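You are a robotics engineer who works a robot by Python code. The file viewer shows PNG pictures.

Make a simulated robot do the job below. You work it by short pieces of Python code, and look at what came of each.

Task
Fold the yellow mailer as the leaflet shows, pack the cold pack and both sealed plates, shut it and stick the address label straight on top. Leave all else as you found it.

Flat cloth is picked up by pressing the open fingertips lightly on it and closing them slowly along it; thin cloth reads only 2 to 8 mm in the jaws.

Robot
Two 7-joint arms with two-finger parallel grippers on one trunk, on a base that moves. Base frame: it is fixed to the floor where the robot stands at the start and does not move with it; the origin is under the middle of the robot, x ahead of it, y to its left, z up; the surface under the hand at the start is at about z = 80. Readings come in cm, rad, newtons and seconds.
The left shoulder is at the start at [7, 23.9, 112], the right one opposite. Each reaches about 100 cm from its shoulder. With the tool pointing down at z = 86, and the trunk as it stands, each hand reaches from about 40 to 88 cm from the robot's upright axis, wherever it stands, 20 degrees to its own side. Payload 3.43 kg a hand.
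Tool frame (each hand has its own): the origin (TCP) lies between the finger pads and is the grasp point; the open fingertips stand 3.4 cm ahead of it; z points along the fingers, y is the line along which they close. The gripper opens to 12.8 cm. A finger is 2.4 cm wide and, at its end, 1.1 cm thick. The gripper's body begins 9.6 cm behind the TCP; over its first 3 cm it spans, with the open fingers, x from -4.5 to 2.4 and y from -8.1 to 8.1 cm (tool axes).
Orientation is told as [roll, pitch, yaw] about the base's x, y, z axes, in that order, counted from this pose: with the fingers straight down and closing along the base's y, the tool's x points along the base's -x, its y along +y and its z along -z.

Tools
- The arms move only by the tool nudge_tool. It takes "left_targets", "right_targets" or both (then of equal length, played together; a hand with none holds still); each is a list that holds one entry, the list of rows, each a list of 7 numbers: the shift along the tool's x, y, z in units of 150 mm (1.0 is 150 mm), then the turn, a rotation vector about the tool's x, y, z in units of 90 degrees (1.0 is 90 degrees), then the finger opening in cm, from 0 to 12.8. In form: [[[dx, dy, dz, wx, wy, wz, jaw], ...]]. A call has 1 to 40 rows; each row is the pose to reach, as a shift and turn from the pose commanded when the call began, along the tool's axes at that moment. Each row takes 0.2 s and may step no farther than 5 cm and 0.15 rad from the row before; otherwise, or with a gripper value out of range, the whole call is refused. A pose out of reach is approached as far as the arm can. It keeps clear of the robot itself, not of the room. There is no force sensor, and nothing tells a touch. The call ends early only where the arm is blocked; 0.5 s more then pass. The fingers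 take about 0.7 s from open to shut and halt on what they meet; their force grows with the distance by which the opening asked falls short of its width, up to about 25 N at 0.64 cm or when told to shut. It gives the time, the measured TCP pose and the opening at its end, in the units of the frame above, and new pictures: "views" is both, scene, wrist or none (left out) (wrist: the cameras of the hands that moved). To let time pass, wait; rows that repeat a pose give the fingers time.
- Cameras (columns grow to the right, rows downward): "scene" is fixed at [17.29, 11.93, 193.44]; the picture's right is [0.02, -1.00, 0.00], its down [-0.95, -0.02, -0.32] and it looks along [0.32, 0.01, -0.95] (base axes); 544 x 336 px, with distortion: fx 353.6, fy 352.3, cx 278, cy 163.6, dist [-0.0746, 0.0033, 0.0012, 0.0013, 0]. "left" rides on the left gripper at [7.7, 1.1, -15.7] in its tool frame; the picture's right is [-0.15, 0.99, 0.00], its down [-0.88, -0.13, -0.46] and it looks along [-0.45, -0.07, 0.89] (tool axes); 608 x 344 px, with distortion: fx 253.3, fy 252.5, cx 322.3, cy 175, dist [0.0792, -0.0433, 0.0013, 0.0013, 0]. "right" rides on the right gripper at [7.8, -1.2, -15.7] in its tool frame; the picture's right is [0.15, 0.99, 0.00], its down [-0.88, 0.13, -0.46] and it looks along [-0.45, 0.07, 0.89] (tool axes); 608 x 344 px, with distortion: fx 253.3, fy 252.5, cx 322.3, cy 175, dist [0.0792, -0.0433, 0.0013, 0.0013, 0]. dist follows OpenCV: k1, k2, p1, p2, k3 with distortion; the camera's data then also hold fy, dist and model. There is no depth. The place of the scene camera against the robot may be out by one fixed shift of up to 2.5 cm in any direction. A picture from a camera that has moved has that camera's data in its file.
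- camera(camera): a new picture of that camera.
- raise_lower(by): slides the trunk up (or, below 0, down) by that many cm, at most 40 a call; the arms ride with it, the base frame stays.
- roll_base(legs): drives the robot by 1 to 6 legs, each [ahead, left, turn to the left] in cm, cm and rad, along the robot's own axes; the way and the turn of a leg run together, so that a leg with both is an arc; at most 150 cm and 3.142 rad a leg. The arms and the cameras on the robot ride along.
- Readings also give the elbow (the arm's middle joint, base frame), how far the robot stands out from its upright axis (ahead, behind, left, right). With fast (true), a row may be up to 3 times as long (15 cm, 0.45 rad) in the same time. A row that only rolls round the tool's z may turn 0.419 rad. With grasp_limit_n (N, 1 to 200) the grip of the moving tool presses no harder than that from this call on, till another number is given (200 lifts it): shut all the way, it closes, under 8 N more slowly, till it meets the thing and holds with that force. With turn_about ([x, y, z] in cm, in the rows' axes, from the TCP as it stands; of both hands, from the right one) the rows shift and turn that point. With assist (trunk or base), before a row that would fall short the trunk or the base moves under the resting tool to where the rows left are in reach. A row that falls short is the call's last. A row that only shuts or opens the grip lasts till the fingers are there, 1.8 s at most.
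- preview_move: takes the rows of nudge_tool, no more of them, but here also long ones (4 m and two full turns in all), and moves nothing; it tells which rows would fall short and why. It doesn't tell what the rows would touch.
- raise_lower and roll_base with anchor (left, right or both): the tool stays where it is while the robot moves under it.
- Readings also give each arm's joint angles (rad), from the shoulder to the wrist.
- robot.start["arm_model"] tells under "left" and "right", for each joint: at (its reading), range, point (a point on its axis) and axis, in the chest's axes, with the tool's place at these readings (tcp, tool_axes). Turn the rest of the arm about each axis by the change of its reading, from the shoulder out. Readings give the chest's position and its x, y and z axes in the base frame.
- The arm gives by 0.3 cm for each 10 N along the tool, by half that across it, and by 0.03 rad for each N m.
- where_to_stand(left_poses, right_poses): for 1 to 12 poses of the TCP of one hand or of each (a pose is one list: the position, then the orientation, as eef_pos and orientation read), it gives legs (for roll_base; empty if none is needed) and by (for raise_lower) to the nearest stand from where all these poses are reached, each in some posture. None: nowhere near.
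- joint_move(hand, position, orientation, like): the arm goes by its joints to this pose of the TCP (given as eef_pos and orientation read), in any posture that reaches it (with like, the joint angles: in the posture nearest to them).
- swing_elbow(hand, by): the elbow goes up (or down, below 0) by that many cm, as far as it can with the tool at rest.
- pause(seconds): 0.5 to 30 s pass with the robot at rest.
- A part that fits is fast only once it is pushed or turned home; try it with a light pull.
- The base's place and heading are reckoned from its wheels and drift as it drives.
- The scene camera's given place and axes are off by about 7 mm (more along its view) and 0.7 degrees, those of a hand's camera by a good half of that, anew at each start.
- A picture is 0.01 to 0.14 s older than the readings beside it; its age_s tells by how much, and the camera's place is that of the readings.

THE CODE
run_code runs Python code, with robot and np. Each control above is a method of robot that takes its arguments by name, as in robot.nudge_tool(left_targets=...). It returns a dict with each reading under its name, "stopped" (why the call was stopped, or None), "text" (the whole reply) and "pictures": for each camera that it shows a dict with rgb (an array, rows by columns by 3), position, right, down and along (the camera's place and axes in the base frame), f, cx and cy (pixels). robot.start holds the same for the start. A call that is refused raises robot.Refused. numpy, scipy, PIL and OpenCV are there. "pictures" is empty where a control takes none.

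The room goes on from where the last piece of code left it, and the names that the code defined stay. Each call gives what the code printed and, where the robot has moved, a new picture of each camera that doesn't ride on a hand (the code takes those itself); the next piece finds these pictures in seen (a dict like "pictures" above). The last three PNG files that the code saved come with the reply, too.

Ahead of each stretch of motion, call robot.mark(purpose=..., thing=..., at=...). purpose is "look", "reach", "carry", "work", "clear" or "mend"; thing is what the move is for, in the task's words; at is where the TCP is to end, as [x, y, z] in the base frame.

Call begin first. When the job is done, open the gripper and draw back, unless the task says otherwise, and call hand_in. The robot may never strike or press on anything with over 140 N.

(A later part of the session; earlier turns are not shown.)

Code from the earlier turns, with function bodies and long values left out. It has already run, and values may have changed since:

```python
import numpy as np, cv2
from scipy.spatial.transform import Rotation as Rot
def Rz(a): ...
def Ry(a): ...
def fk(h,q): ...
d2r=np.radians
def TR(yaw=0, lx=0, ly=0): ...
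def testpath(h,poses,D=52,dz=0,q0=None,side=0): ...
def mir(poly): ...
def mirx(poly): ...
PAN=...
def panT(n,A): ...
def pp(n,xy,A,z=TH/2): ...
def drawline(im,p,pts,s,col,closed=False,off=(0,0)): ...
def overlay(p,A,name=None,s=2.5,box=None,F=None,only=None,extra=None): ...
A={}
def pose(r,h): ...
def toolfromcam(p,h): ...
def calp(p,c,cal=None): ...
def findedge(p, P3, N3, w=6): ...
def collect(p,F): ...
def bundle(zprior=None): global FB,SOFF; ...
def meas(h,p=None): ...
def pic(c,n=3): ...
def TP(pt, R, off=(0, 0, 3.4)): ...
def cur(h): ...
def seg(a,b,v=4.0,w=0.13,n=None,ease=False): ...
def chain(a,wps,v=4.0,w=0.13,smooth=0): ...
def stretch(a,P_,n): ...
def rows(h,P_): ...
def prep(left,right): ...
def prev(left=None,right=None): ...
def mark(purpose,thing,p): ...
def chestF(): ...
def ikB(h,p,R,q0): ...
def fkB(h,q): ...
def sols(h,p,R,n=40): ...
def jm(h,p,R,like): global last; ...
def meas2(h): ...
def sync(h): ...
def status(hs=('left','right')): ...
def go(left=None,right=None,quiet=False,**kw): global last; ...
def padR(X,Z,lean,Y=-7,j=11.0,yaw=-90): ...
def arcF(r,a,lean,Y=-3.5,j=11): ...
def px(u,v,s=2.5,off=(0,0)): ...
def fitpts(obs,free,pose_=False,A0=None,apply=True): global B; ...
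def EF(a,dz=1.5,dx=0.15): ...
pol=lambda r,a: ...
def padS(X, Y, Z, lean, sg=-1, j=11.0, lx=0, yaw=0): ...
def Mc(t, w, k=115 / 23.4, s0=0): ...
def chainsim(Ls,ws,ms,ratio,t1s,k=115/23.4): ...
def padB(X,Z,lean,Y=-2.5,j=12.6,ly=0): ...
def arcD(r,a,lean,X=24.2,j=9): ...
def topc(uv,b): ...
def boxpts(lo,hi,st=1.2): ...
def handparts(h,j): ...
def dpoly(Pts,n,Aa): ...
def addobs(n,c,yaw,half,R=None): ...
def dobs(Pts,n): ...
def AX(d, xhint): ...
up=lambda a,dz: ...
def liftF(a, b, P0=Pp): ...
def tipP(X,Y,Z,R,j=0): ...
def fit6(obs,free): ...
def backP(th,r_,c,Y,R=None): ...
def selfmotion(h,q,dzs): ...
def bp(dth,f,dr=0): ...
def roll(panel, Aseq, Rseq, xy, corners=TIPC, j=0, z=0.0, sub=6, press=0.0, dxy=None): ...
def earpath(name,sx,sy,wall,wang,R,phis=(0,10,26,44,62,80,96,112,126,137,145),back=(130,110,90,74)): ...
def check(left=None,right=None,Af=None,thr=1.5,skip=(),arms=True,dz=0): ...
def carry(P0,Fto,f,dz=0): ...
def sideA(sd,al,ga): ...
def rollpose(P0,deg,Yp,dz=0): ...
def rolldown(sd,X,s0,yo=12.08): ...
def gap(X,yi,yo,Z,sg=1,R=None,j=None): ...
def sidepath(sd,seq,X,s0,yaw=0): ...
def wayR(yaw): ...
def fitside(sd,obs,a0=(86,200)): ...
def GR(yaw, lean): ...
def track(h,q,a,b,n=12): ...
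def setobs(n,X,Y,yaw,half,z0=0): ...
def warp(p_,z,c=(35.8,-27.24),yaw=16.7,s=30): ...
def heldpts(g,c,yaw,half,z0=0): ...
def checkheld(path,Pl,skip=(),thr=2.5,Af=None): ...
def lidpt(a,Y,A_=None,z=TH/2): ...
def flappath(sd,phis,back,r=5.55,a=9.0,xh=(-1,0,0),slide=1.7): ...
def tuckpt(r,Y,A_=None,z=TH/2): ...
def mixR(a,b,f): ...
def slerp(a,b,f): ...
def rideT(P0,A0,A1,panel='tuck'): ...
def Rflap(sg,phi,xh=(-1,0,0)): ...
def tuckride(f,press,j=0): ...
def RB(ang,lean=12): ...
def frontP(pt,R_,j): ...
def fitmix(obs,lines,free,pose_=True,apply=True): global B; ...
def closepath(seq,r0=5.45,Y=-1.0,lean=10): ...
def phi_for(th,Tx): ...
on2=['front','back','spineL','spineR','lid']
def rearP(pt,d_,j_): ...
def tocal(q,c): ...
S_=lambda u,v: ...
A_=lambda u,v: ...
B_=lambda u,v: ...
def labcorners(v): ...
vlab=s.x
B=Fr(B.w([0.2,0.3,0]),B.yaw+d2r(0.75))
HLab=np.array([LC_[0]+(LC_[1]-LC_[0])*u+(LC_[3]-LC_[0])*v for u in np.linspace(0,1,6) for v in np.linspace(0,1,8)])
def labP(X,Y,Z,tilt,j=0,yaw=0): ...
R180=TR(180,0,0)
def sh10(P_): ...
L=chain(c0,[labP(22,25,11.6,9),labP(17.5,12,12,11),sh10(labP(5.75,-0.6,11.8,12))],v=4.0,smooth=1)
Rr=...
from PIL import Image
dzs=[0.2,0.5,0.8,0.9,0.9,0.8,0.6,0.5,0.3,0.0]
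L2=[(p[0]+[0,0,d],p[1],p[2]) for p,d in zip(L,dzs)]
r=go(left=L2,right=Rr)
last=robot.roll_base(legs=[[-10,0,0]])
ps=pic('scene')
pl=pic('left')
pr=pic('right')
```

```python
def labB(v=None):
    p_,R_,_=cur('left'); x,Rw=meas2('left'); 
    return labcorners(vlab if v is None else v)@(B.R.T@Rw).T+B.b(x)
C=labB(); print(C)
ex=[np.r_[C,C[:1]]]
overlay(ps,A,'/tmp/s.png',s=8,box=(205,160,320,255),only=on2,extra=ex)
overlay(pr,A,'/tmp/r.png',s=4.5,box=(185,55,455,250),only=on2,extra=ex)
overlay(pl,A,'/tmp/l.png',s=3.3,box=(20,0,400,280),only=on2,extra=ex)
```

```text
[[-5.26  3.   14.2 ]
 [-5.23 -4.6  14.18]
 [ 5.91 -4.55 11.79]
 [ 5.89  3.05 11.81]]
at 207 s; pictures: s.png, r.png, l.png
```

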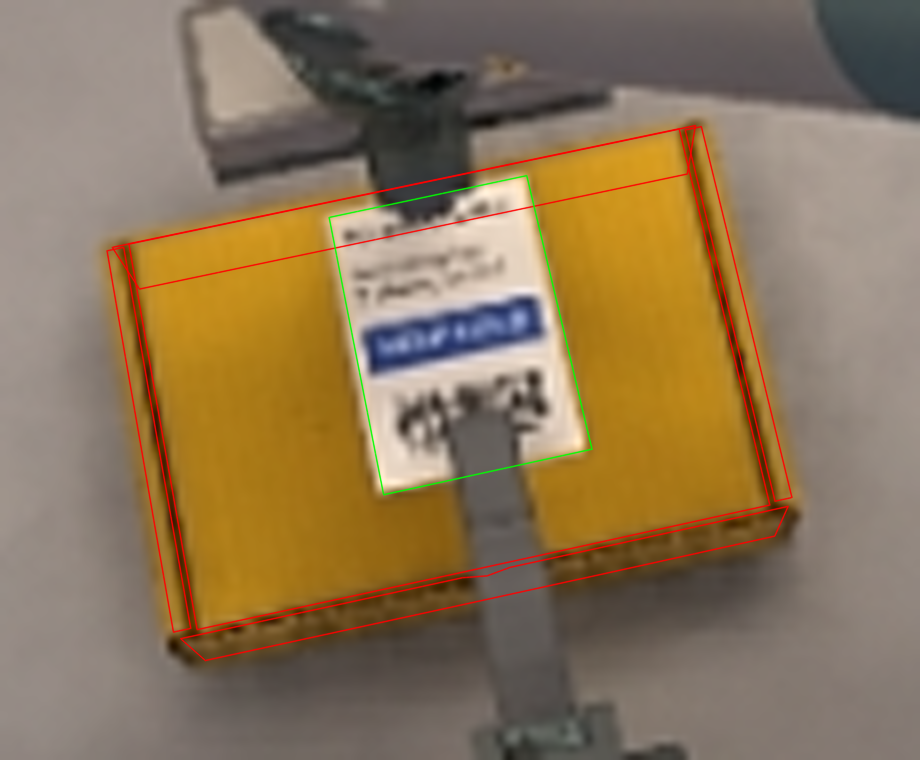

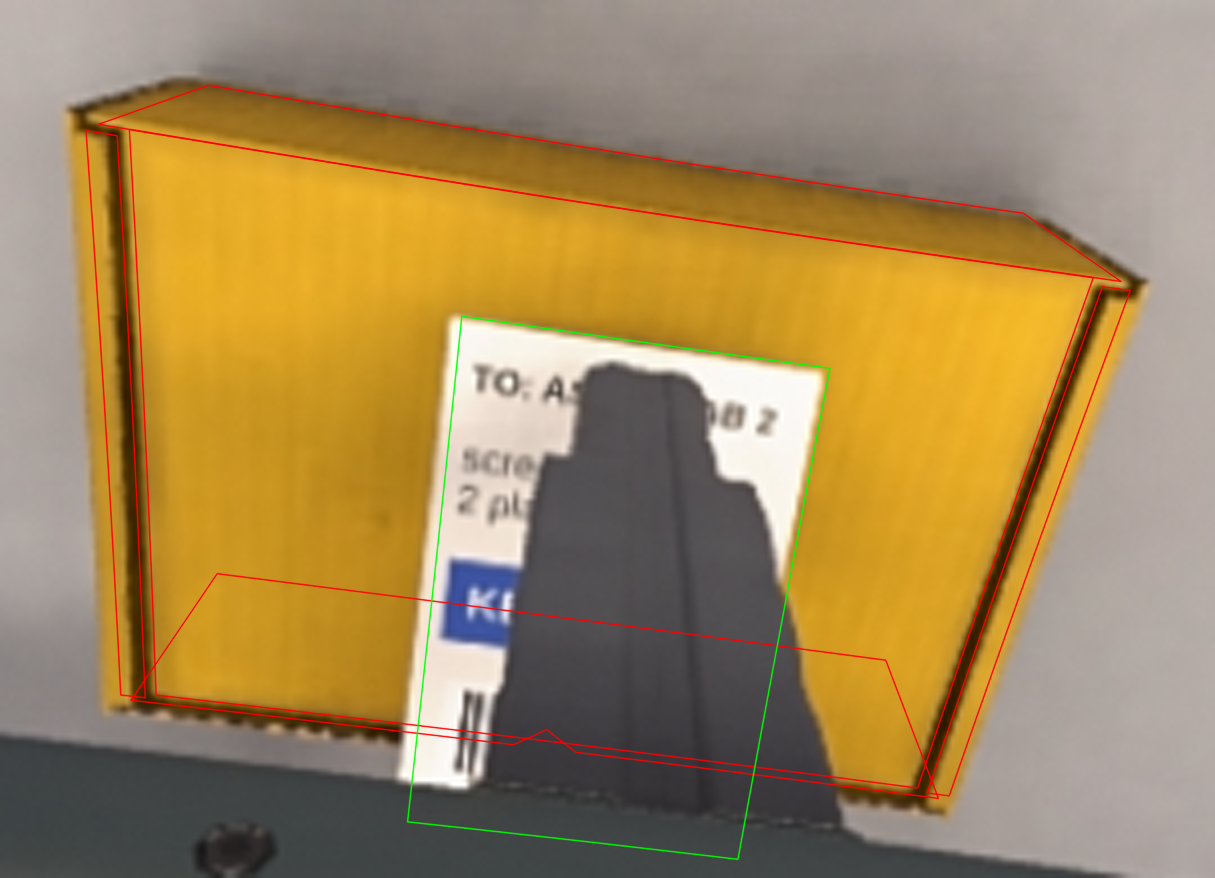

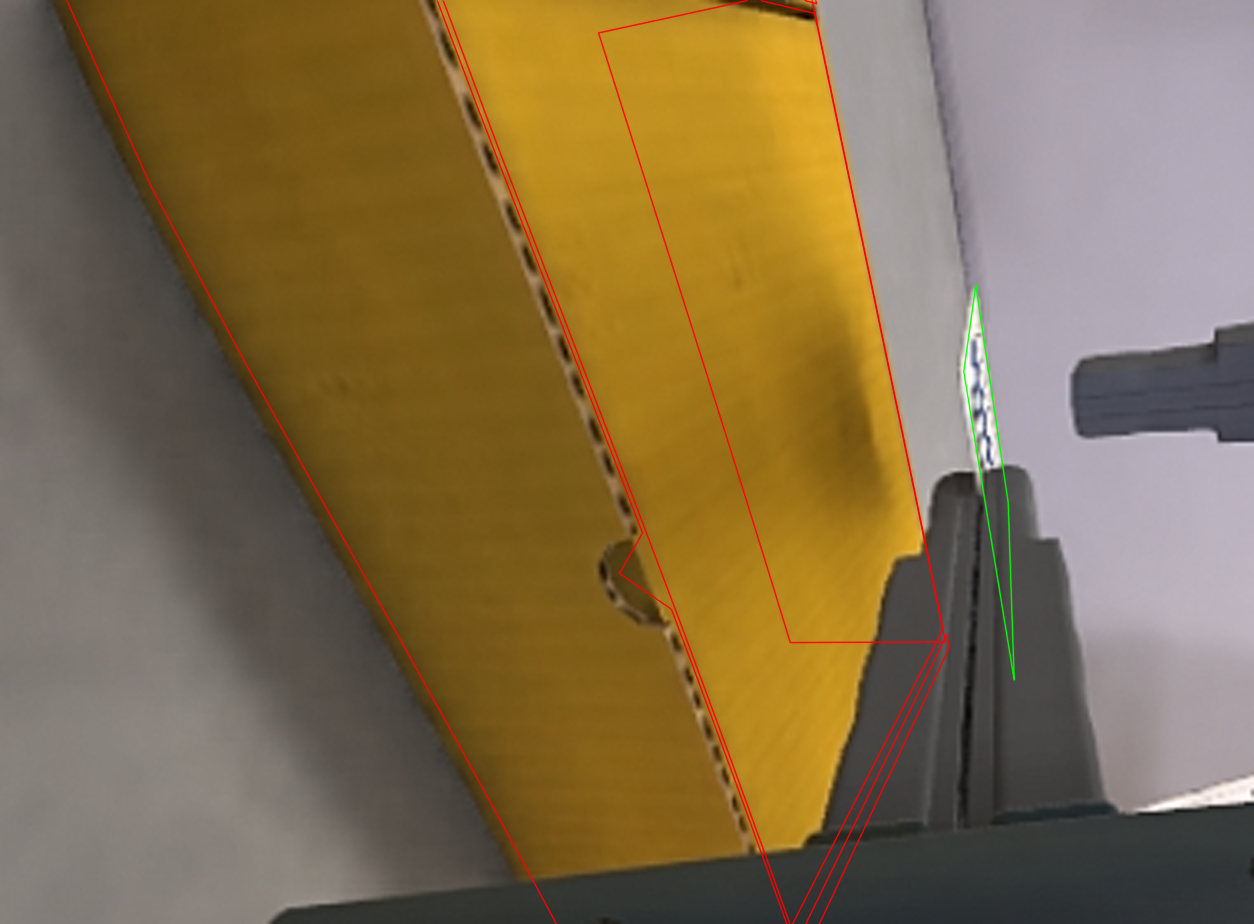

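```python
offL=np.zeros(3); offR=np.zeros(3)
print(cur('left')[0], labP(5.9,-0.75,11.8,12)[0], Rot.from_matrix(cur('left')[1]@labP(5.9,-0.75,11.8,12)[1].T).as_rotvec(degrees=True))
for tl in (9,10,11,12):
    for j in (0,0.8):
        P_=labP(5.75,-0.75,7.75,tl,j); print(tl,j,end=': '); check(left=[P_],thr=1.0,arms=False)
check(left=[labP(5.75,-0.75,7.75,11,0)],thr=4)
```

```text
[-6.75 -0.9  14.5 ] [-6.75 -0.85 14.47] [0.15 0.13 0.19]
9 0: 1 rows: left/f-/front 0.5@0; left/f-/lid 0.3@0; left/f-/tuck 0.5@0; hands 9.1@0
9 0.8: 1 rows: left/f-/front 0.3@0; left/f-/lid -0.1@0; left/f-/tuck 0.2@0; hands 8.9@0
10 0: 1 rows: left/f-/front 0.7@0; left/f-/lid 0.5@0; left/f-/tuck 0.7@0; hands 9.0@0
10 0.8: 1 rows: left/f-/front 0.4@0; left/f-/lid 0.1@0; left/f-/tuck 0.3@0; hands 8.7@0
11 0: 1 rows: left/f-/front 0.9@0; left/f-/lid 0.7@0; left/f-/tuck 0.9@0; hands 8.9@0
11 0.8: 1 rows: left/f-/front 0.6@0; left/f-/lid 0.3@0; left/f-/tuck 0.5@0; hands 8.6@0
12 0: 1 rows: left/f-/lid 0.9@0; hands 8.7@0
12 0.8: 1 rows: left/f-/front 0.8@0; left/f-/lid 0.5@0; left/f-/tuck 0.7@0; hands 8.5@0
1 rows: left/f-/front 0.9@0; left/f-/lid 0.7@0; left/f-/tuck 0.9@0; left/f+/front 2.6@0; left/f+/lid 1.9@0; left/f+/tuck 2.6@0; hands 8.9@0
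left q end [ 0.67  0.29 -1.57  2.1  -0.73 -1.76 -0.16] min [ 0.67  0.29 -1.57  2.1  -0.73 -1.76 -0.16] max [ 0.67  0.29 -1.57  2.1  -0.73 -1.76 -0.16]
at 207 s; pictures: none, as the robot has not moved
```

```python
l0=cur('left'); r0=cur('right')
l1=(l0[0]+[-0.15,0,-4.02],l0[1],0)
r1=tipP(5.2,-0.7,8.7,R180)
Lp=seg(l0,l1,n=4,ease=True); Rp=seg(r0,r1,n=4,ease=True)
mark('carry','address label',l1[0])
r=go(left=Lp,right=Rp)
ps=pic('scene'); pl=pic('left'); pr=pic('right')
C=labB(); print(C); ex=[np.r_[C,C[:1]]]
xr,Rr_=meas2('right'); print('tip',B.b(xr+Rr_@[0,0,3.4]))
overlay(pr,A,'/tmp/r.png',s=3.2,box=(150,40,520,260),only=[],extra=ex)
overlay(pl,A,'/tmp/l.png',s=7,box=(250,50,400,180),only=[],extra=[])
overlay(pl,A,'/tmp/l2.png',s=7,box=(250,50,400,180),only=on2,extra=ex)
```

```text
left tcp [-6.91 -0.86 10.51] cam-cmd [-0.01  0.05  0.03] eef-cmd [0.14 0.06 0.04] rot [ 0. -0.  0.] jaw 0.0 q [ 0.61  0.27 -1.5   2.12 -0.75 -1.74 -0.23]
right tcp [ 5.28 -0.78 11.89] cam-cmd [ 0.08 -0.08 -0.21] eef-cmd [ 0.22 -0.09 -0.21] rot [-0.  0. -0.] jaw 0.0 q [ 1.82  0.09 -2.22  1.39 -1.17  1.03  1.1 ]
[[-5.37  3.06 10.22]
 [-5.34 -4.54 10.2 ]
 [ 5.81 -4.5   7.81]
 [ 5.78  3.1   7.83]]
tip [ 5.33 -0.8   8.49]
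at 209 s; pictures: scene, r.png, l.png, l2.png
```

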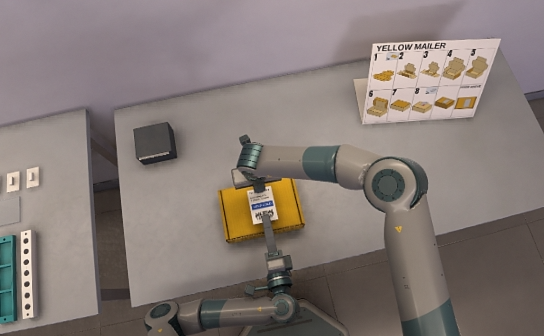

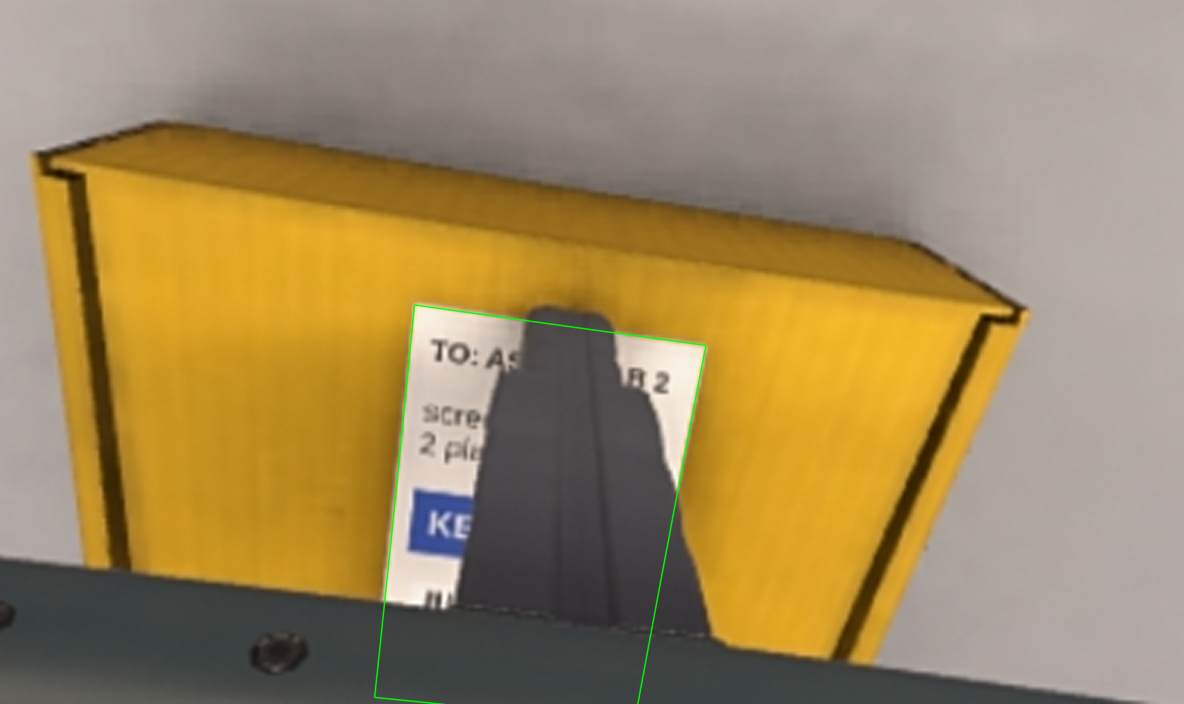

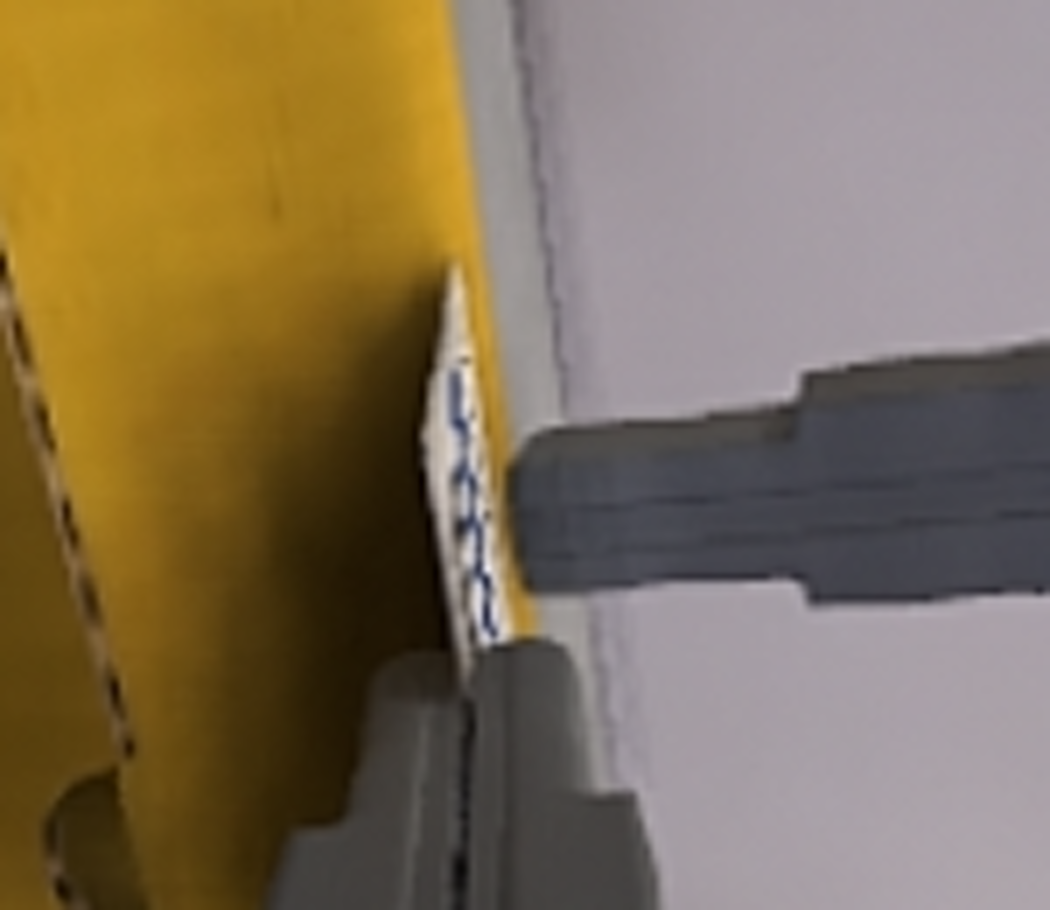

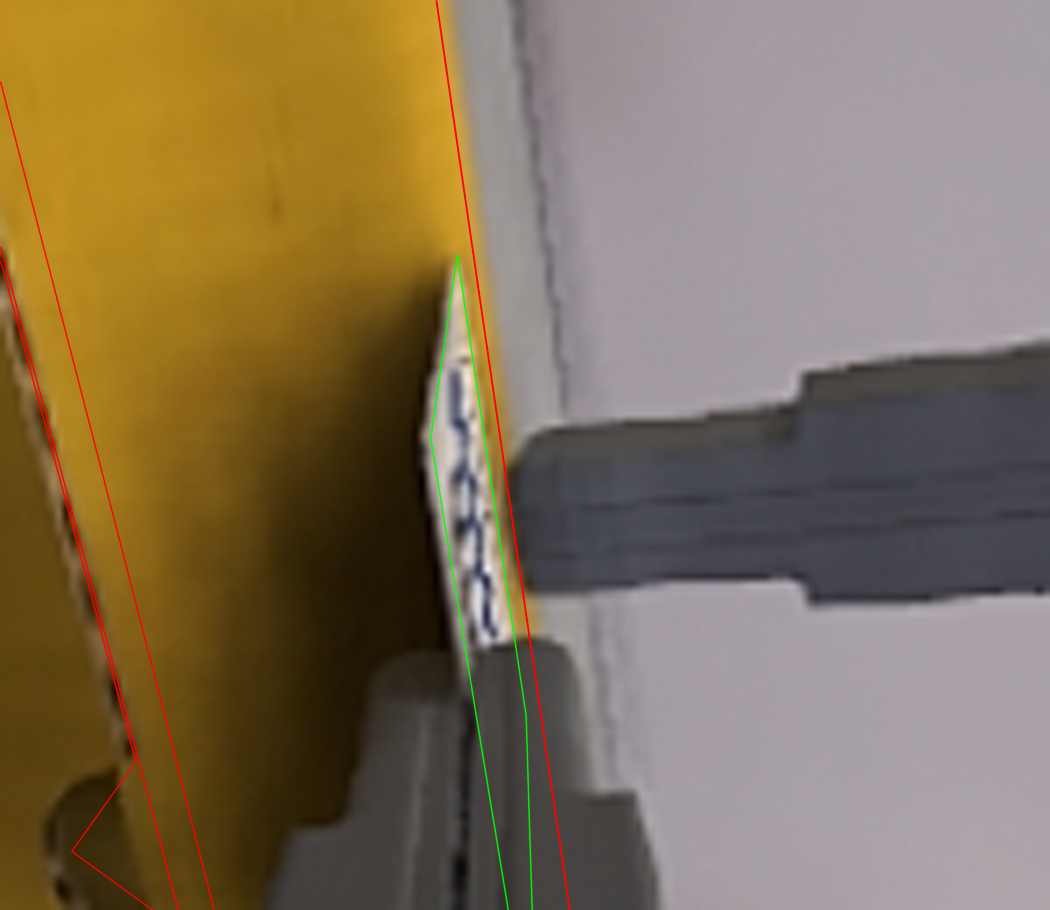

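```python
offR=np.array([0.12,-0.09,-0.21])
def rt(X,Y,Z,j=0): return tipP(X-offR[0],Y-offR[1],Z-offR[2],R180,j)
l0=cur('left')
def lf(dx,dz,j): return (l0[0]+[dx,0,dz],l0[1],j)
Lp=[lf(0,0,0),lf(0,0,0),lf(0,0,0.8),lf(-0.5,0,0.8),lf(-1.4,0,0.8),lf(-2.4,0,0.8),lf(-3.3,0.15,0.8)]
Rp=[rt(5.3,-0.78,z) for z in (8.05,7.86,7.8,7.76,7.72,7.62,7.55)]
check(left=Lp,right=Rp,thr=1.0)
r=prev(left=Lp,right=Rp)
```

```text
7 rows: left/arm/table 0.8@6; left/f-/front 0.5@4; left/f-/lid 0.6@2; left/f-/tuck 0.6@4; right/f-/lid 0.0@6; right/f+/lid 0.0@6; hands 7.3@2
left q end [ 0.48  0.26 -1.43  2.17 -0.85 -1.7  -0.34] min [ 0.48  0.26 -1.46  2.12 -0.85 -1.71 -0.34] max [ 0.59  0.28 -1.43  2.17 -0.75 -1.69 -0.25]
right q end [ 1.72  0.13 -2.09  1.37 -1.3   1.13  1.13] min [ 1.72  0.1  -2.17  1.37 -1.3   1.06  1.1 ] max [ 1.78  0.13 -2.09  1.38 -1.21  1.13  1.13]
7 rows; every row is in reach
at 209 s; pictures: scene
```

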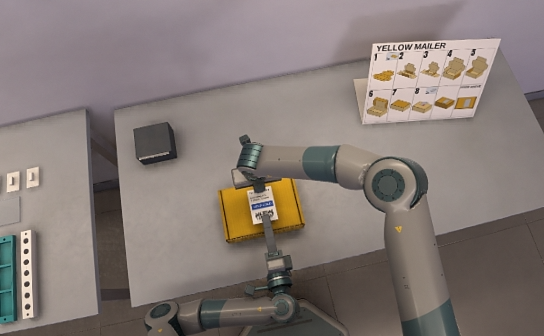

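```python
mark('work','address label',Rp[-1][0])
r=go(left=Lp,right=Rp)
ps=pic('scene'); pl=pic('left'); pr=pic('right')
xr,Rr_=meas2('right'); print('tip',B.b(xr+Rr_@[0,0,3.4]))
Cf=np.array([[-5.6,3.06,7.72],[-5.58,-4.54,7.72],[5.81,-4.5,7.74],[5.78,3.1,7.74]]); ex=[np.r_[Cf,Cf[:1]]]
overlay(pr,A,'/tmp/r.png',s=3.2,box=(150,40,520,260),only=[],extra=ex)
overlay(pl,A,'/tmp/l.png',s=5,box=(200,20,420,200),only=[],extra=[])
overlay(ps,A,'/tmp/s.png',s=8,box=(205,160,320,255),only=on2,extra=ex)
```

```text
left tcp [-10.25  -0.8   10.71] cam-cmd [-0.05  0.1   0.08] eef-cmd [-0.2   0.13  0.06] rot [-0.  0. -0.] jaw 0.79 q [ 0.53  0.26 -1.49  2.17 -0.83 -1.75 -0.3 ]
right tcp [ 5.02 -0.8  11.29] cam-cmd [-0.16 -0.11  0.13] eef-cmd [-0.05 -0.1  -0.02] rot [-0.01  0.   -0.  ] jaw 0.0 q [ 1.8   0.09 -2.22  1.39 -1.18  1.02  1.1 ]
tip [ 5.06 -0.81  7.84]
at 211 s; pictures: scene, r.png, l.png, s.png
```

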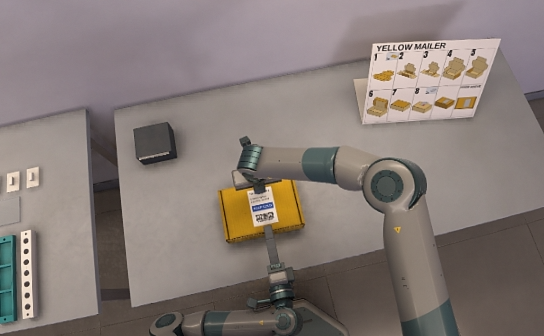

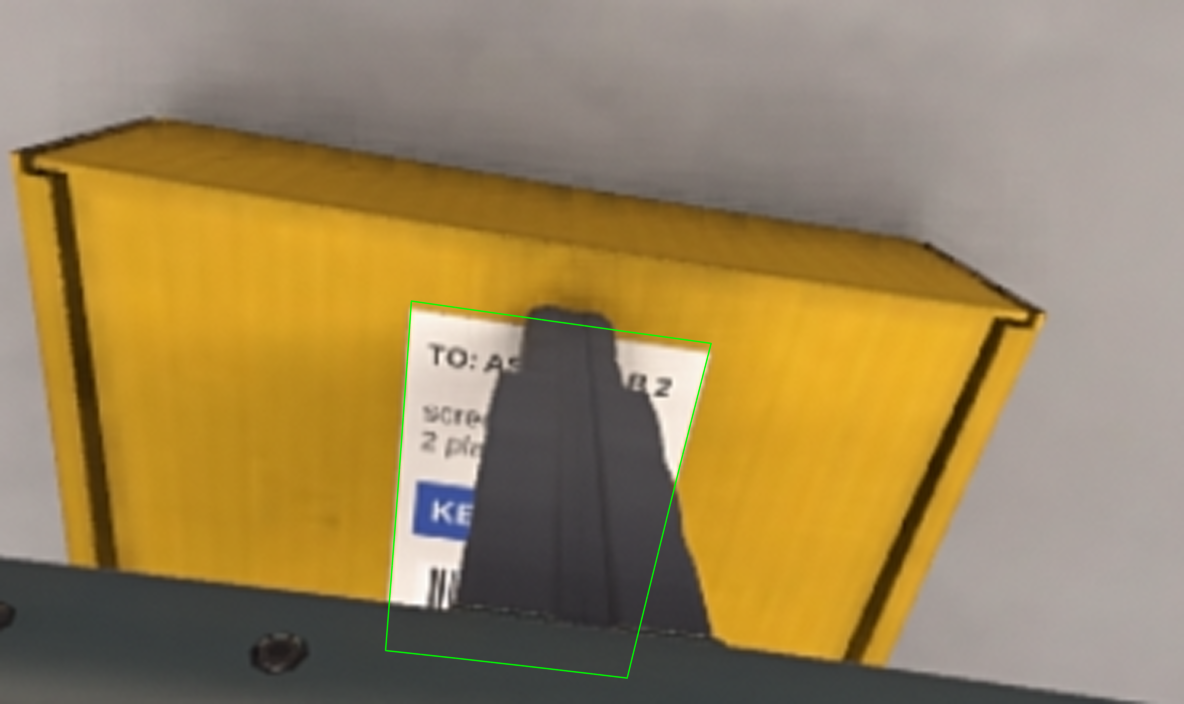

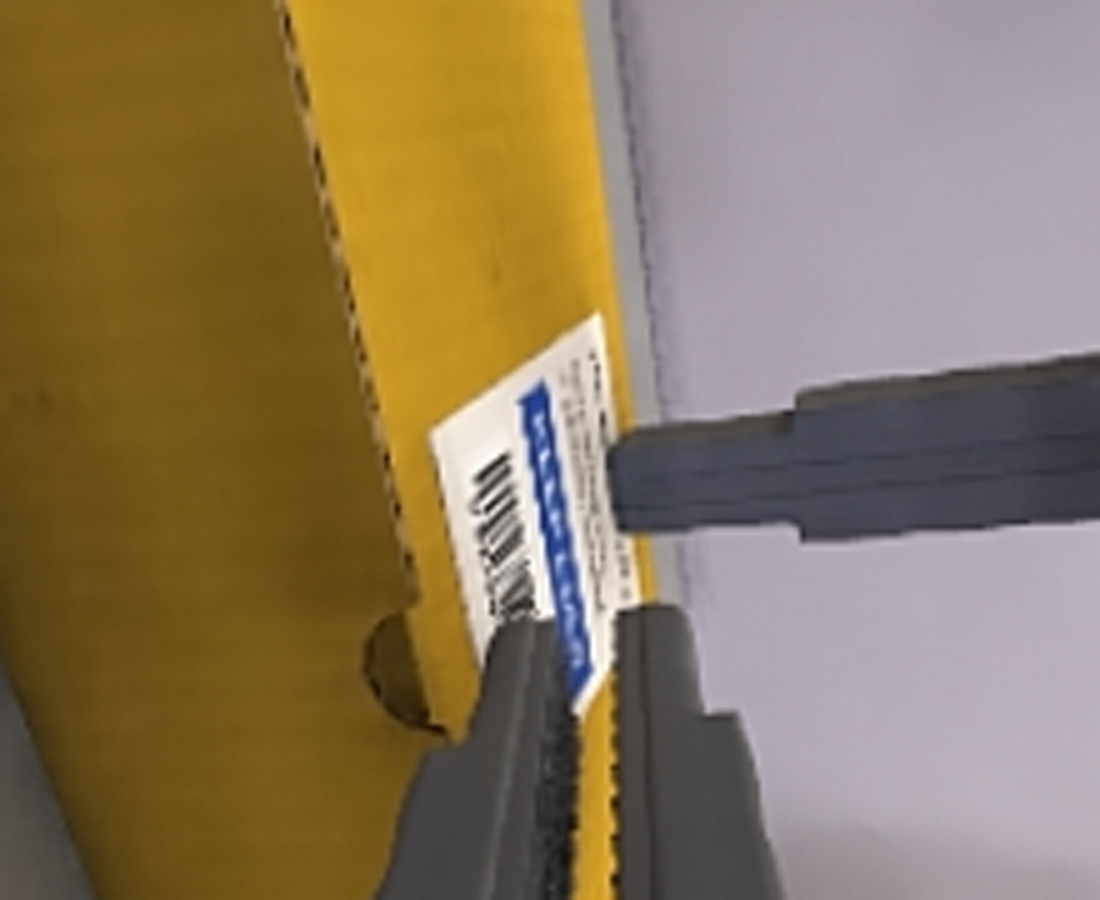

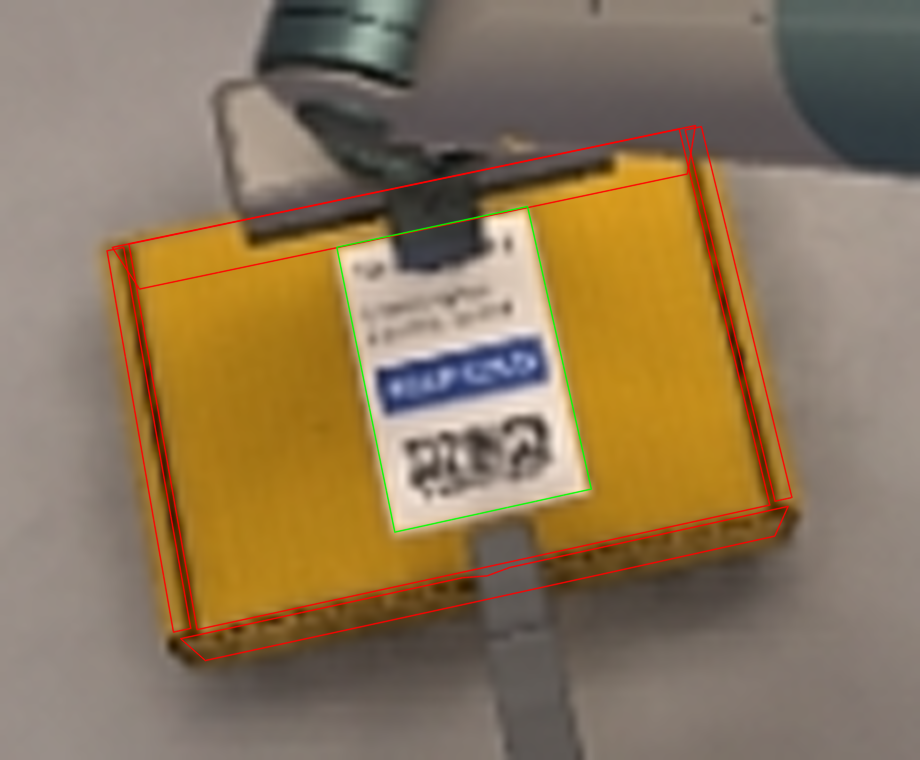

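```python
for n in ('tuck','dustL','dustR','lid','front','fearL','bearL'):
    P_=pp(n,PAN[n][3],A); print(n,'X',P_[:,0].min().round(2),P_[:,0].max().round(2),'Y',P_[:,1].min().round(2),P_[:,1].max().round(2),'Z',P_[:,2].min().round(2),P_[:,2].max().round(2))
print(last['text'])
print(cur('right'))
for k in range(3):
    x,R_=meas('right'); print(B.b(x+R_@[0,0,3.4]))
```

```text
tuck X -7.59 -7.56 Y -10.47 10.47 Z 0.49 7.52
dustL X -7.09 7.48 Y 10.44 11.03 Z 1.14 7.6
dustR X -7.09 7.48 Y -11.03 -10.55 Z 1.13 7.6
lid X -7.59 7.68 Y -11.03 11.03 Z 7.52 7.6
front X -7.81 -7.81 Y -11.68 11.68 Z 0.14 7.6
fearL X -7.81 -0.37 Y 11.68 11.68 Z 0.37 7.3
bearL X 0.28 7.8 Y 11.68 11.68 Z 0.24 7.3
time: 210.8
left_eef_pos: [29.74, 15.63, 90.67]
left_orientation: [1.361, 0.0, -1.32]
left_opening: 0.79
left_joint angles: [0.527, 0.264, -1.487, 2.175, -0.831, -1.754, -0.304]
left_elbow: [1.36, 42.1, 87.44]
right_eef_pos: [44.78, 19.5, 91.12]
right_orientation: [0.006, 0.0, -2.891]
right_opening: 0.0
right_joint angles: [1.803, 0.087, -2.225, 1.389, -1.178, 1.019, 1.1]
right_elbow: [34.98, -8.55, 131.4]
left joints allow a turn about the tool's z of: [2.967, -3.84]
right joints allow a turn about the tool's z of: [2.094, -4.014]
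trunk travel left (down, up): [-71.7, 22.3]
robot x, y, heading: [-18.85, 4.33, 0.237]
stands out: [75.3, 29.9, 39.0, 33.2]
chest position: [-18.27, 4.44, 123.6]
chest axes: [[0.9716, 0.2366, -0.003], [-0.2366, 0.9716, -0.0001], [0.0029, 0.0008, 1.0]]
(array([ 5.18, -0.69, 11.16]), array([[ 1., -0.,  0.],
       [-0., -1.,  0.],
       [ 0.,  0., -1.]]), 0)
[ 5.02 -0.82  7.89]
[ 5.02 -0.82  7.89]
[ 5.02 -0.82  7.89]
at 211 s; pictures: none, as the robot has not moved
```

```python
def rt(X,Z,j=0): return tipP(X+0.1,-0.63,Z,R180,j)
R1=[rt(5.05,8.5),rt(4.0,9.2),rt(1.6,9.2),rt(0.1,8.7),rt(0.05,7.9),rt(0.05,7.38),rt(0.05,7.38),rt(0.05,7.38)]
R2=[rt(0.05,8.4),rt(-1.0,9.2),rt(-3.0,9.2,3.0),rt(-4.05,8.8,4.2),rt(-4.1,7.9,4.2),rt(-4.1,7.28,4.2),rt(-4.1,7.28,4.2),rt(-4.1,7.28,4.2)]
R3=[rt(-4.1,8.4,4.2),rt(-2.6,9.3,4.2),rt(0.1,9.5,4.2),rt(2.8,9.3,4.2),rt(4.15,8.8,4.2),rt(4.2,8.0,4.2),rt(4.2,7.5,4.2),rt(4.2,7.5,4.2),rt(4.2,7.5,4.2)]
l0=cur('left')
Rend=Rz(d2r(-25))@Ry(d2r(8))@l0[1]
Lp=chain(l0,[(l0[0]+[-1.6,1.2,1.8],slerp(l0[1],Rend,0.12),0.8),(np.array([-15.5,13,20.]),Rend,6.0)],v=3.0,smooth=1)
print(len(Lp)); 
for p in Lp: print(p[0],round(p[2],1),p[1][:,2])
check(left=Lp,right=R1+R2+R3,thr=1.5)
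r=prev(left=Lp,right=R1+R2+R3)
```

```text
7
[-11.55   0.52  12.29] 0.8 [ 0.97 -0.06 -0.22]
[-12.42   2.41  13.69] 1.7 [ 0.96 -0.11 -0.24]
[-13.03   4.53  14.95] 2.5 [ 0.95 -0.17 -0.26]
[-13.65   6.65  16.21] 3.4 [ 0.93 -0.23 -0.28]
[-14.27   8.77  17.48] 4.3 [ 0.91 -0.29 -0.3 ]
[-14.88  10.88  18.74] 5.1 [ 0.88 -0.35 -0.32]
[-15.5  13.   20. ] 6.0 [ 0.85 -0.4  -0.34]
25 rows: right/f-/lid -0.1@22; right/f+/lid -0.1@22; hands 5.1@13; left/IK -15.9@24
left q end [ 0.58  0.96 -1.28  2.49 -0.28 -1.33 -0.39] min [ 0.5   0.31 -1.45  2.28 -0.8  -1.72 -0.44] max [ 0.6   0.96 -1.28  2.49 -0.28 -1.33 -0.37]
right q end [ 1.65  0.17 -1.96  1.41 -1.42  1.22  1.18] min [ 1.65  0.1  -2.17  1.38 -1.48  1.04  1.1 ] max [ 1.81  0.22 -1.96  1.73 -1.21  1.22  1.44]
25 rows; left hand would fall short: row 4, 5, 6, 7, 8, 9, 10, 11, 12, 13, 14, 15, 16, 17, 18, 19, 20, 21, 22, 23, 24, 25 (row 4: joint 4 at its end (1 is at the shoulder); short by 1.6 cm and 0.035 rad; the last pose is in reach with the trunk moved by 15.0 cm; with assist the robot looks for a place from which the rows are in reach)
at 211 s; pictures: scene
```

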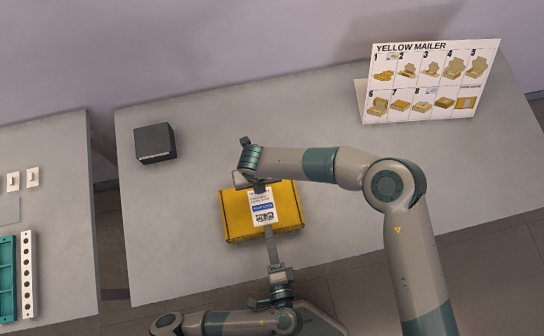

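```python
Rend=Rz(d2r(-25))@Ry(d2r(6))@l0[1]
Lp=chain(l0,[(l0[0]+[-0.6,1.6,2.0],slerp(l0[1],Rend,0.1),0.8),(np.array([-6.,12,17.]),slerp(l0[1],Rend,0.5),3.5),(np.array([-1.,24,19.]),Rend,6.0)],v=3.4,smooth=2)
for p in Lp: print(p[0],round(p[2],1),p[1][:,2])
check(left=Lp,right=R1+R2+R3,thr=3)
r=prev(left=Lp,right=R1+R2+R3)
```

```text
[-10.12   1.16  12.29] 0.8 [ 0.98 -0.05 -0.22]
[-9.49  3.6  13.67] 1.5 [ 0.97 -0.09 -0.23]
[-8.4   6.35 14.81] 2.2 [ 0.96 -0.13 -0.24]
[-7.2   9.18 15.87] 2.8 [ 0.95 -0.17 -0.25]
[-5.98 12.07 16.78] 3.5 [ 0.94 -0.22 -0.26]
[-4.75 15.01 17.46] 4.1 [ 0.93 -0.26 -0.27]
[-3.5 18.  18. ] 4.8 [ 0.91 -0.31 -0.28]
[-2.25 21.   18.5 ] 5.4 [ 0.89 -0.36 -0.29]
[-1. 24. 19.] 6.0 [ 0.86 -0.41 -0.31]
25 rows: left/arm/table 2.3@0; left/f-/front 2.5@0; left/f-/lid 2.5@0; left/f-/tuck 2.5@0; right/f-/front 2.6@13; right/f-/back 1.5@0; right/f-/lid -0.1@22; right/f-/tuck 2.4@13; right/f+/front 2.6@13; right/f+/back 1.5@0; right/f+/lid -0.1@22; right/f+/tuck 2.4@13; hands 3.7@3
left q end [ 0.77  1.19 -1.22  2.33 -0.11 -0.7  -0.22] min [ 0.52  0.33 -1.43  2.26 -0.78 -1.7  -0.37] max [ 0.77  1.19 -1.22  2.46 -0.11 -0.7  -0.22]
right q end [ 1.65  0.17 -1.96  1.41 -1.42  1.22  1.18] min [ 1.65  0.1  -2.17  1.38 -1.48  1.04  1.1 ] max [ 1.81  0.22 -1.96  1.73 -1.21  1.22  1.44]
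25 rows; every row is in reach
at 211 s; pictures: scene
```

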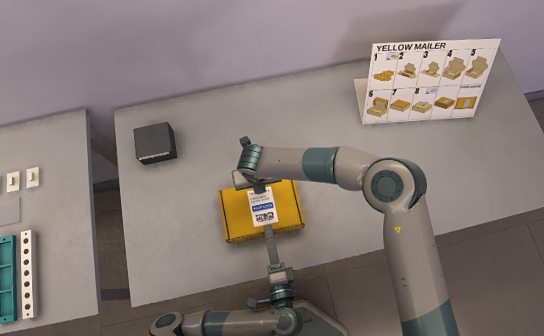

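```python
R1b=[rt(5.08,7.62)]+R1
check(left=Lp,right=R1b,thr=0.5)
mark('work','address label',R1[-1][0])
r=go(left=Lp,right=R1b)
xr,Rr_=meas2('right'); print('tip',B.b(xr+Rr_@[0,0,3.4]))
ps=pic('scene'); pl=pic('left'); pr=pic('right')
overlay(pr,A,'/tmp/r.png',s=3.2,box=(150,10,520,260),only=[],extra=ex)
overlay(pl,A,'/tmp/l.png',s=2,only=[],extra=[])
overlay(ps,A,'/tmp/s.png',s=8,box=(205,160,320,255),only=on2,extra=ex)
```

```text
9 rows: right/f-/lid -0.1@0; right/f+/lid -0.1@0; hands 4.7@4
left q end [ 0.77  1.19 -1.22  2.33 -0.11 -0.7  -0.22] min [ 0.52  0.33 -1.43  2.26 -0.78 -1.7  -0.37] max [ 0.77  1.19 -1.22  2.46 -0.11 -0.7  -0.22]
right q end [ 1.74  0.17 -2.09  1.57 -1.38  1.09  1.3 ] min [ 1.74  0.1  -2.18  1.37 -1.38  1.06  1.11] max [ 1.8   0.17 -2.09  1.58 -1.22  1.09  1.3 ]
left tcp [-1.07 24.12 19.03] cam-cmd [-0.07  0.12  0.03] eef-cmd [-0.01  0.21 -0.06] rot [-0.01 -0.   -0.  ] jaw 5.99 q [ 0.81  1.19 -1.27  2.34 -0.13 -0.71 -0.19]
right tcp [ 0.11 -0.57 11.13] cam-cmd [-0.04  0.06  0.35] eef-cmd [ 0.14 -0.    0.14] rot [-0. -0. -0.] jaw 0.0 q [ 1.84  0.12 -2.23  1.59 -1.26  0.96  1.27]
tip [ 0.19 -0.6   7.66]
at 214 s; pictures: scene, r.png, l.png, s.png
```

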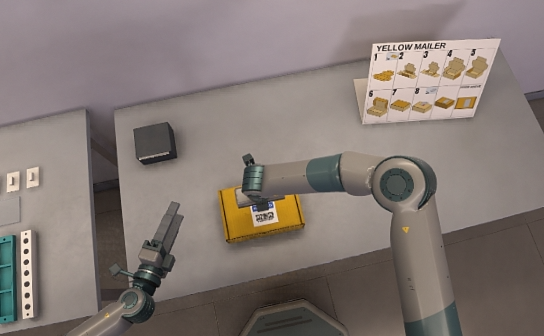

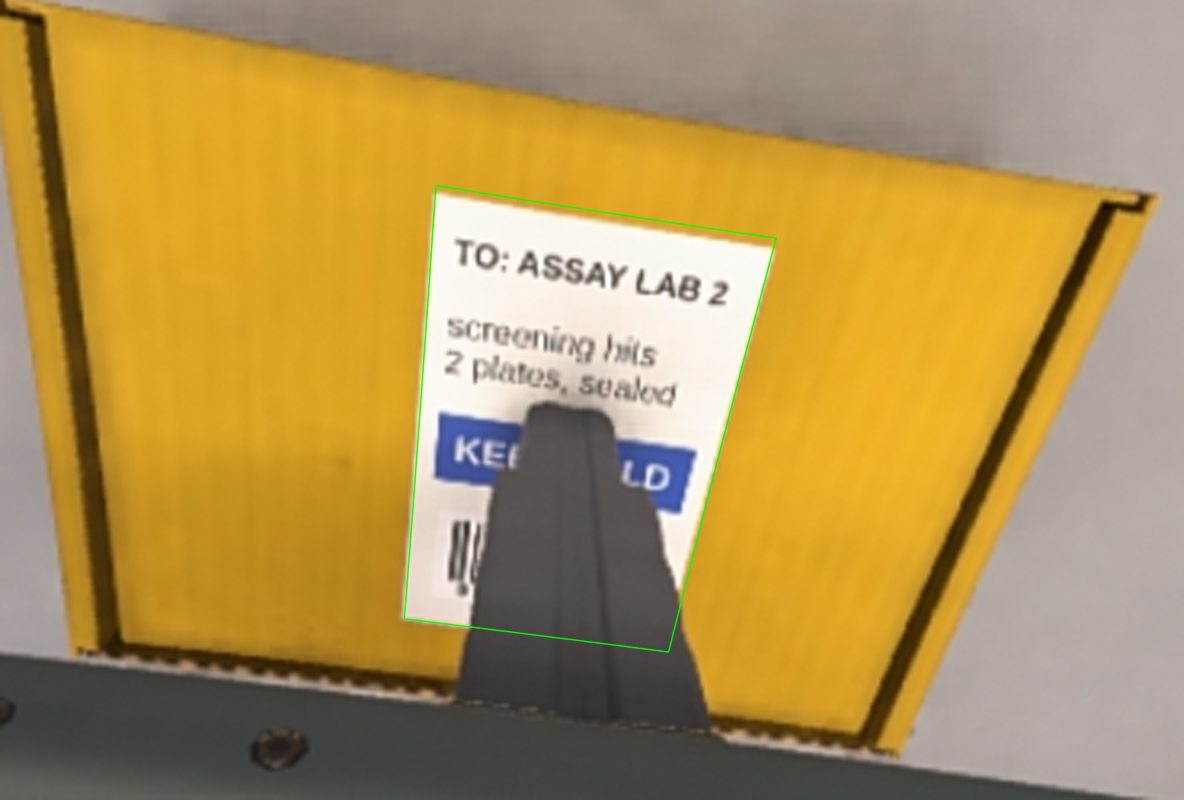

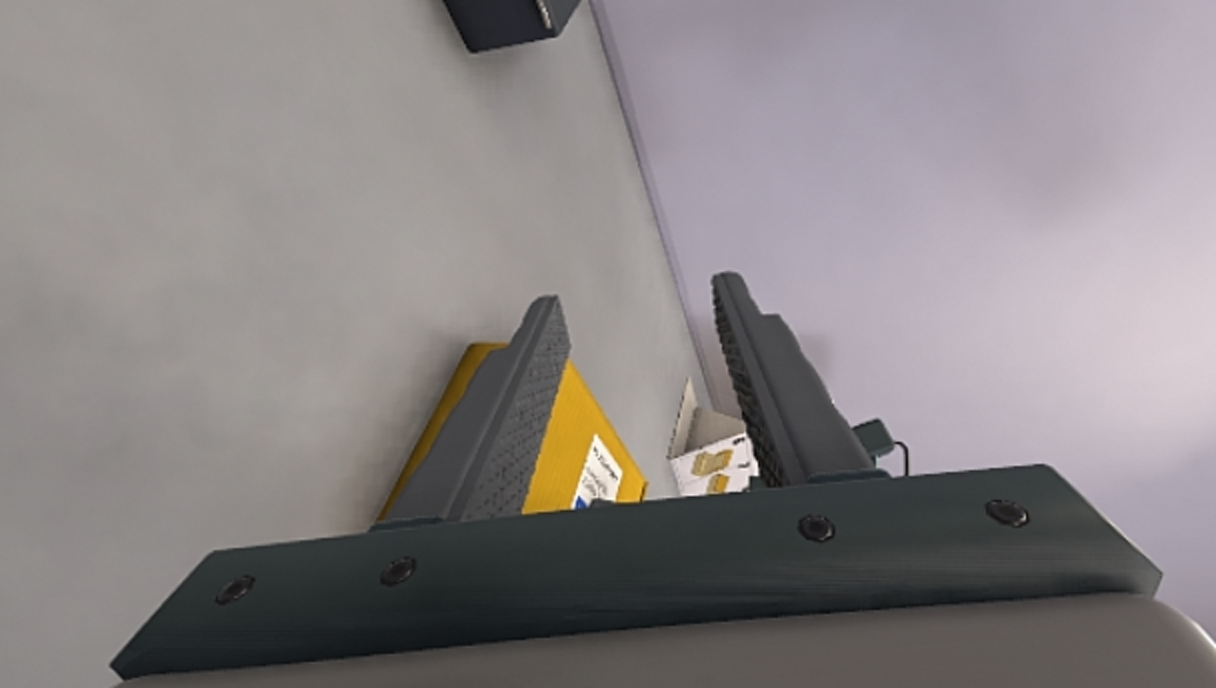

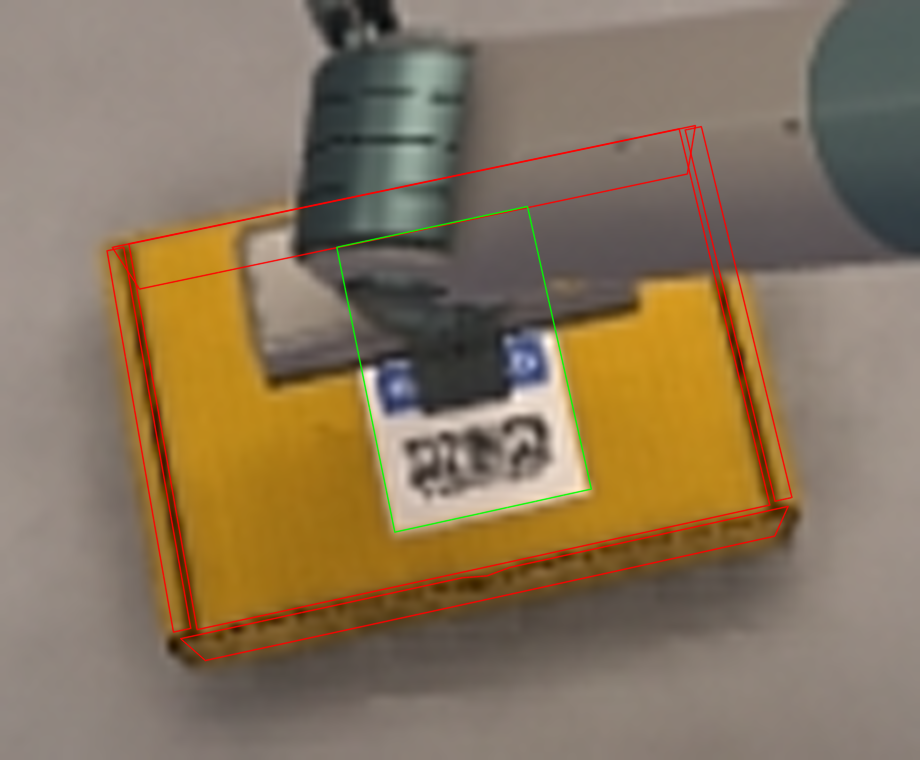

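```python
R2=[rt(0.05,8.4),rt(-1.0,9.2),rt(-3.0,9.2,3.0),rt(-4.1,8.7,4.2),rt(-4.2,7.8,4.2),rt(-4.2,7.14,4.2),rt(-4.2,7.14,4.2),rt(-4.2,7.14,4.2)]
R3=[rt(-4.2,8.4,4.2),rt(-2.6,9.3,4.2),rt(0.1,9.5,4.2),rt(2.8,9.3,4.2),rt(4.1,8.8,4.2),rt(4.15,8.0,4.2),rt(4.15,7.42,4.2),rt(4.15,7.42,4.2),rt(4.15,7.42,4.2)]
mark('work','address label',R2[-1][0])
r=go(right=R2)
xr,Rr_=meas2('right'); print('tip',B.b(xr+Rr_@[0,0,3.4]))
pr1=pic('right'); overlay(pr1,A,'/tmp/r1.png',s=2,only=[],extra=ex)
if not r['stopped']:
    mark('work','address label',R3[-1][0])
    r=go(right=R3)
    xr,Rr_=meas2('right'); print('tip',B.b(xr+Rr_@[0,0,3.4]))
ps=pic('scene'); pr=pic('right')
overlay(pr,A,'/tmp/r.png',s=3.2,box=(150,10,520,260),only=[],extra=ex)
overlay(ps,A,'/tmp/s.png',s=8,box=(205,160,320,255),only=on2,extra=ex)
```

```text
left tcp [-1.11 24.16 19.04] cam-cmd [-0.11  0.16  0.04] eef-cmd [-0.02  0.03  0.02] rot [-0. -0. -0.] jaw 5.99 q [ 0.81  1.19 -1.27  2.34 -0.14 -0.71 -0.19]
right tcp [-4.2  -0.57 11.04] cam-cmd [-0.1   0.06  0.5 ] eef-cmd [0.06 0.02 0.32] rot [-0.   -0.01 -0.  ] jaw 4.2 q [ 1.86  0.13 -2.23  1.74 -1.35  0.93  1.43]
tip [-4.12 -0.59  7.58]
left tcp [-1.1  24.19 19.02] cam-cmd [-0.1   0.19  0.02] eef-cmd [-0.01  0.06  0.01] rot [-0. -0. -0.] jaw 5.99 q [ 0.81  1.19 -1.27  2.34 -0.14 -0.71 -0.19]
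right tcp [ 4.12 -0.43 11.23] cam-cmd [-0.13  0.2   0.41] eef-cmd [0.03 0.01 0.33] rot [-0.   -0.    0.01] jaw 4.2 q [ 1.78  0.12 -2.17  1.43 -1.25  1.05  1.14]
tip [ 4.18 -0.5   7.8 ]
at 217 s; pictures: scene, r1.png, r.png, s.png
```

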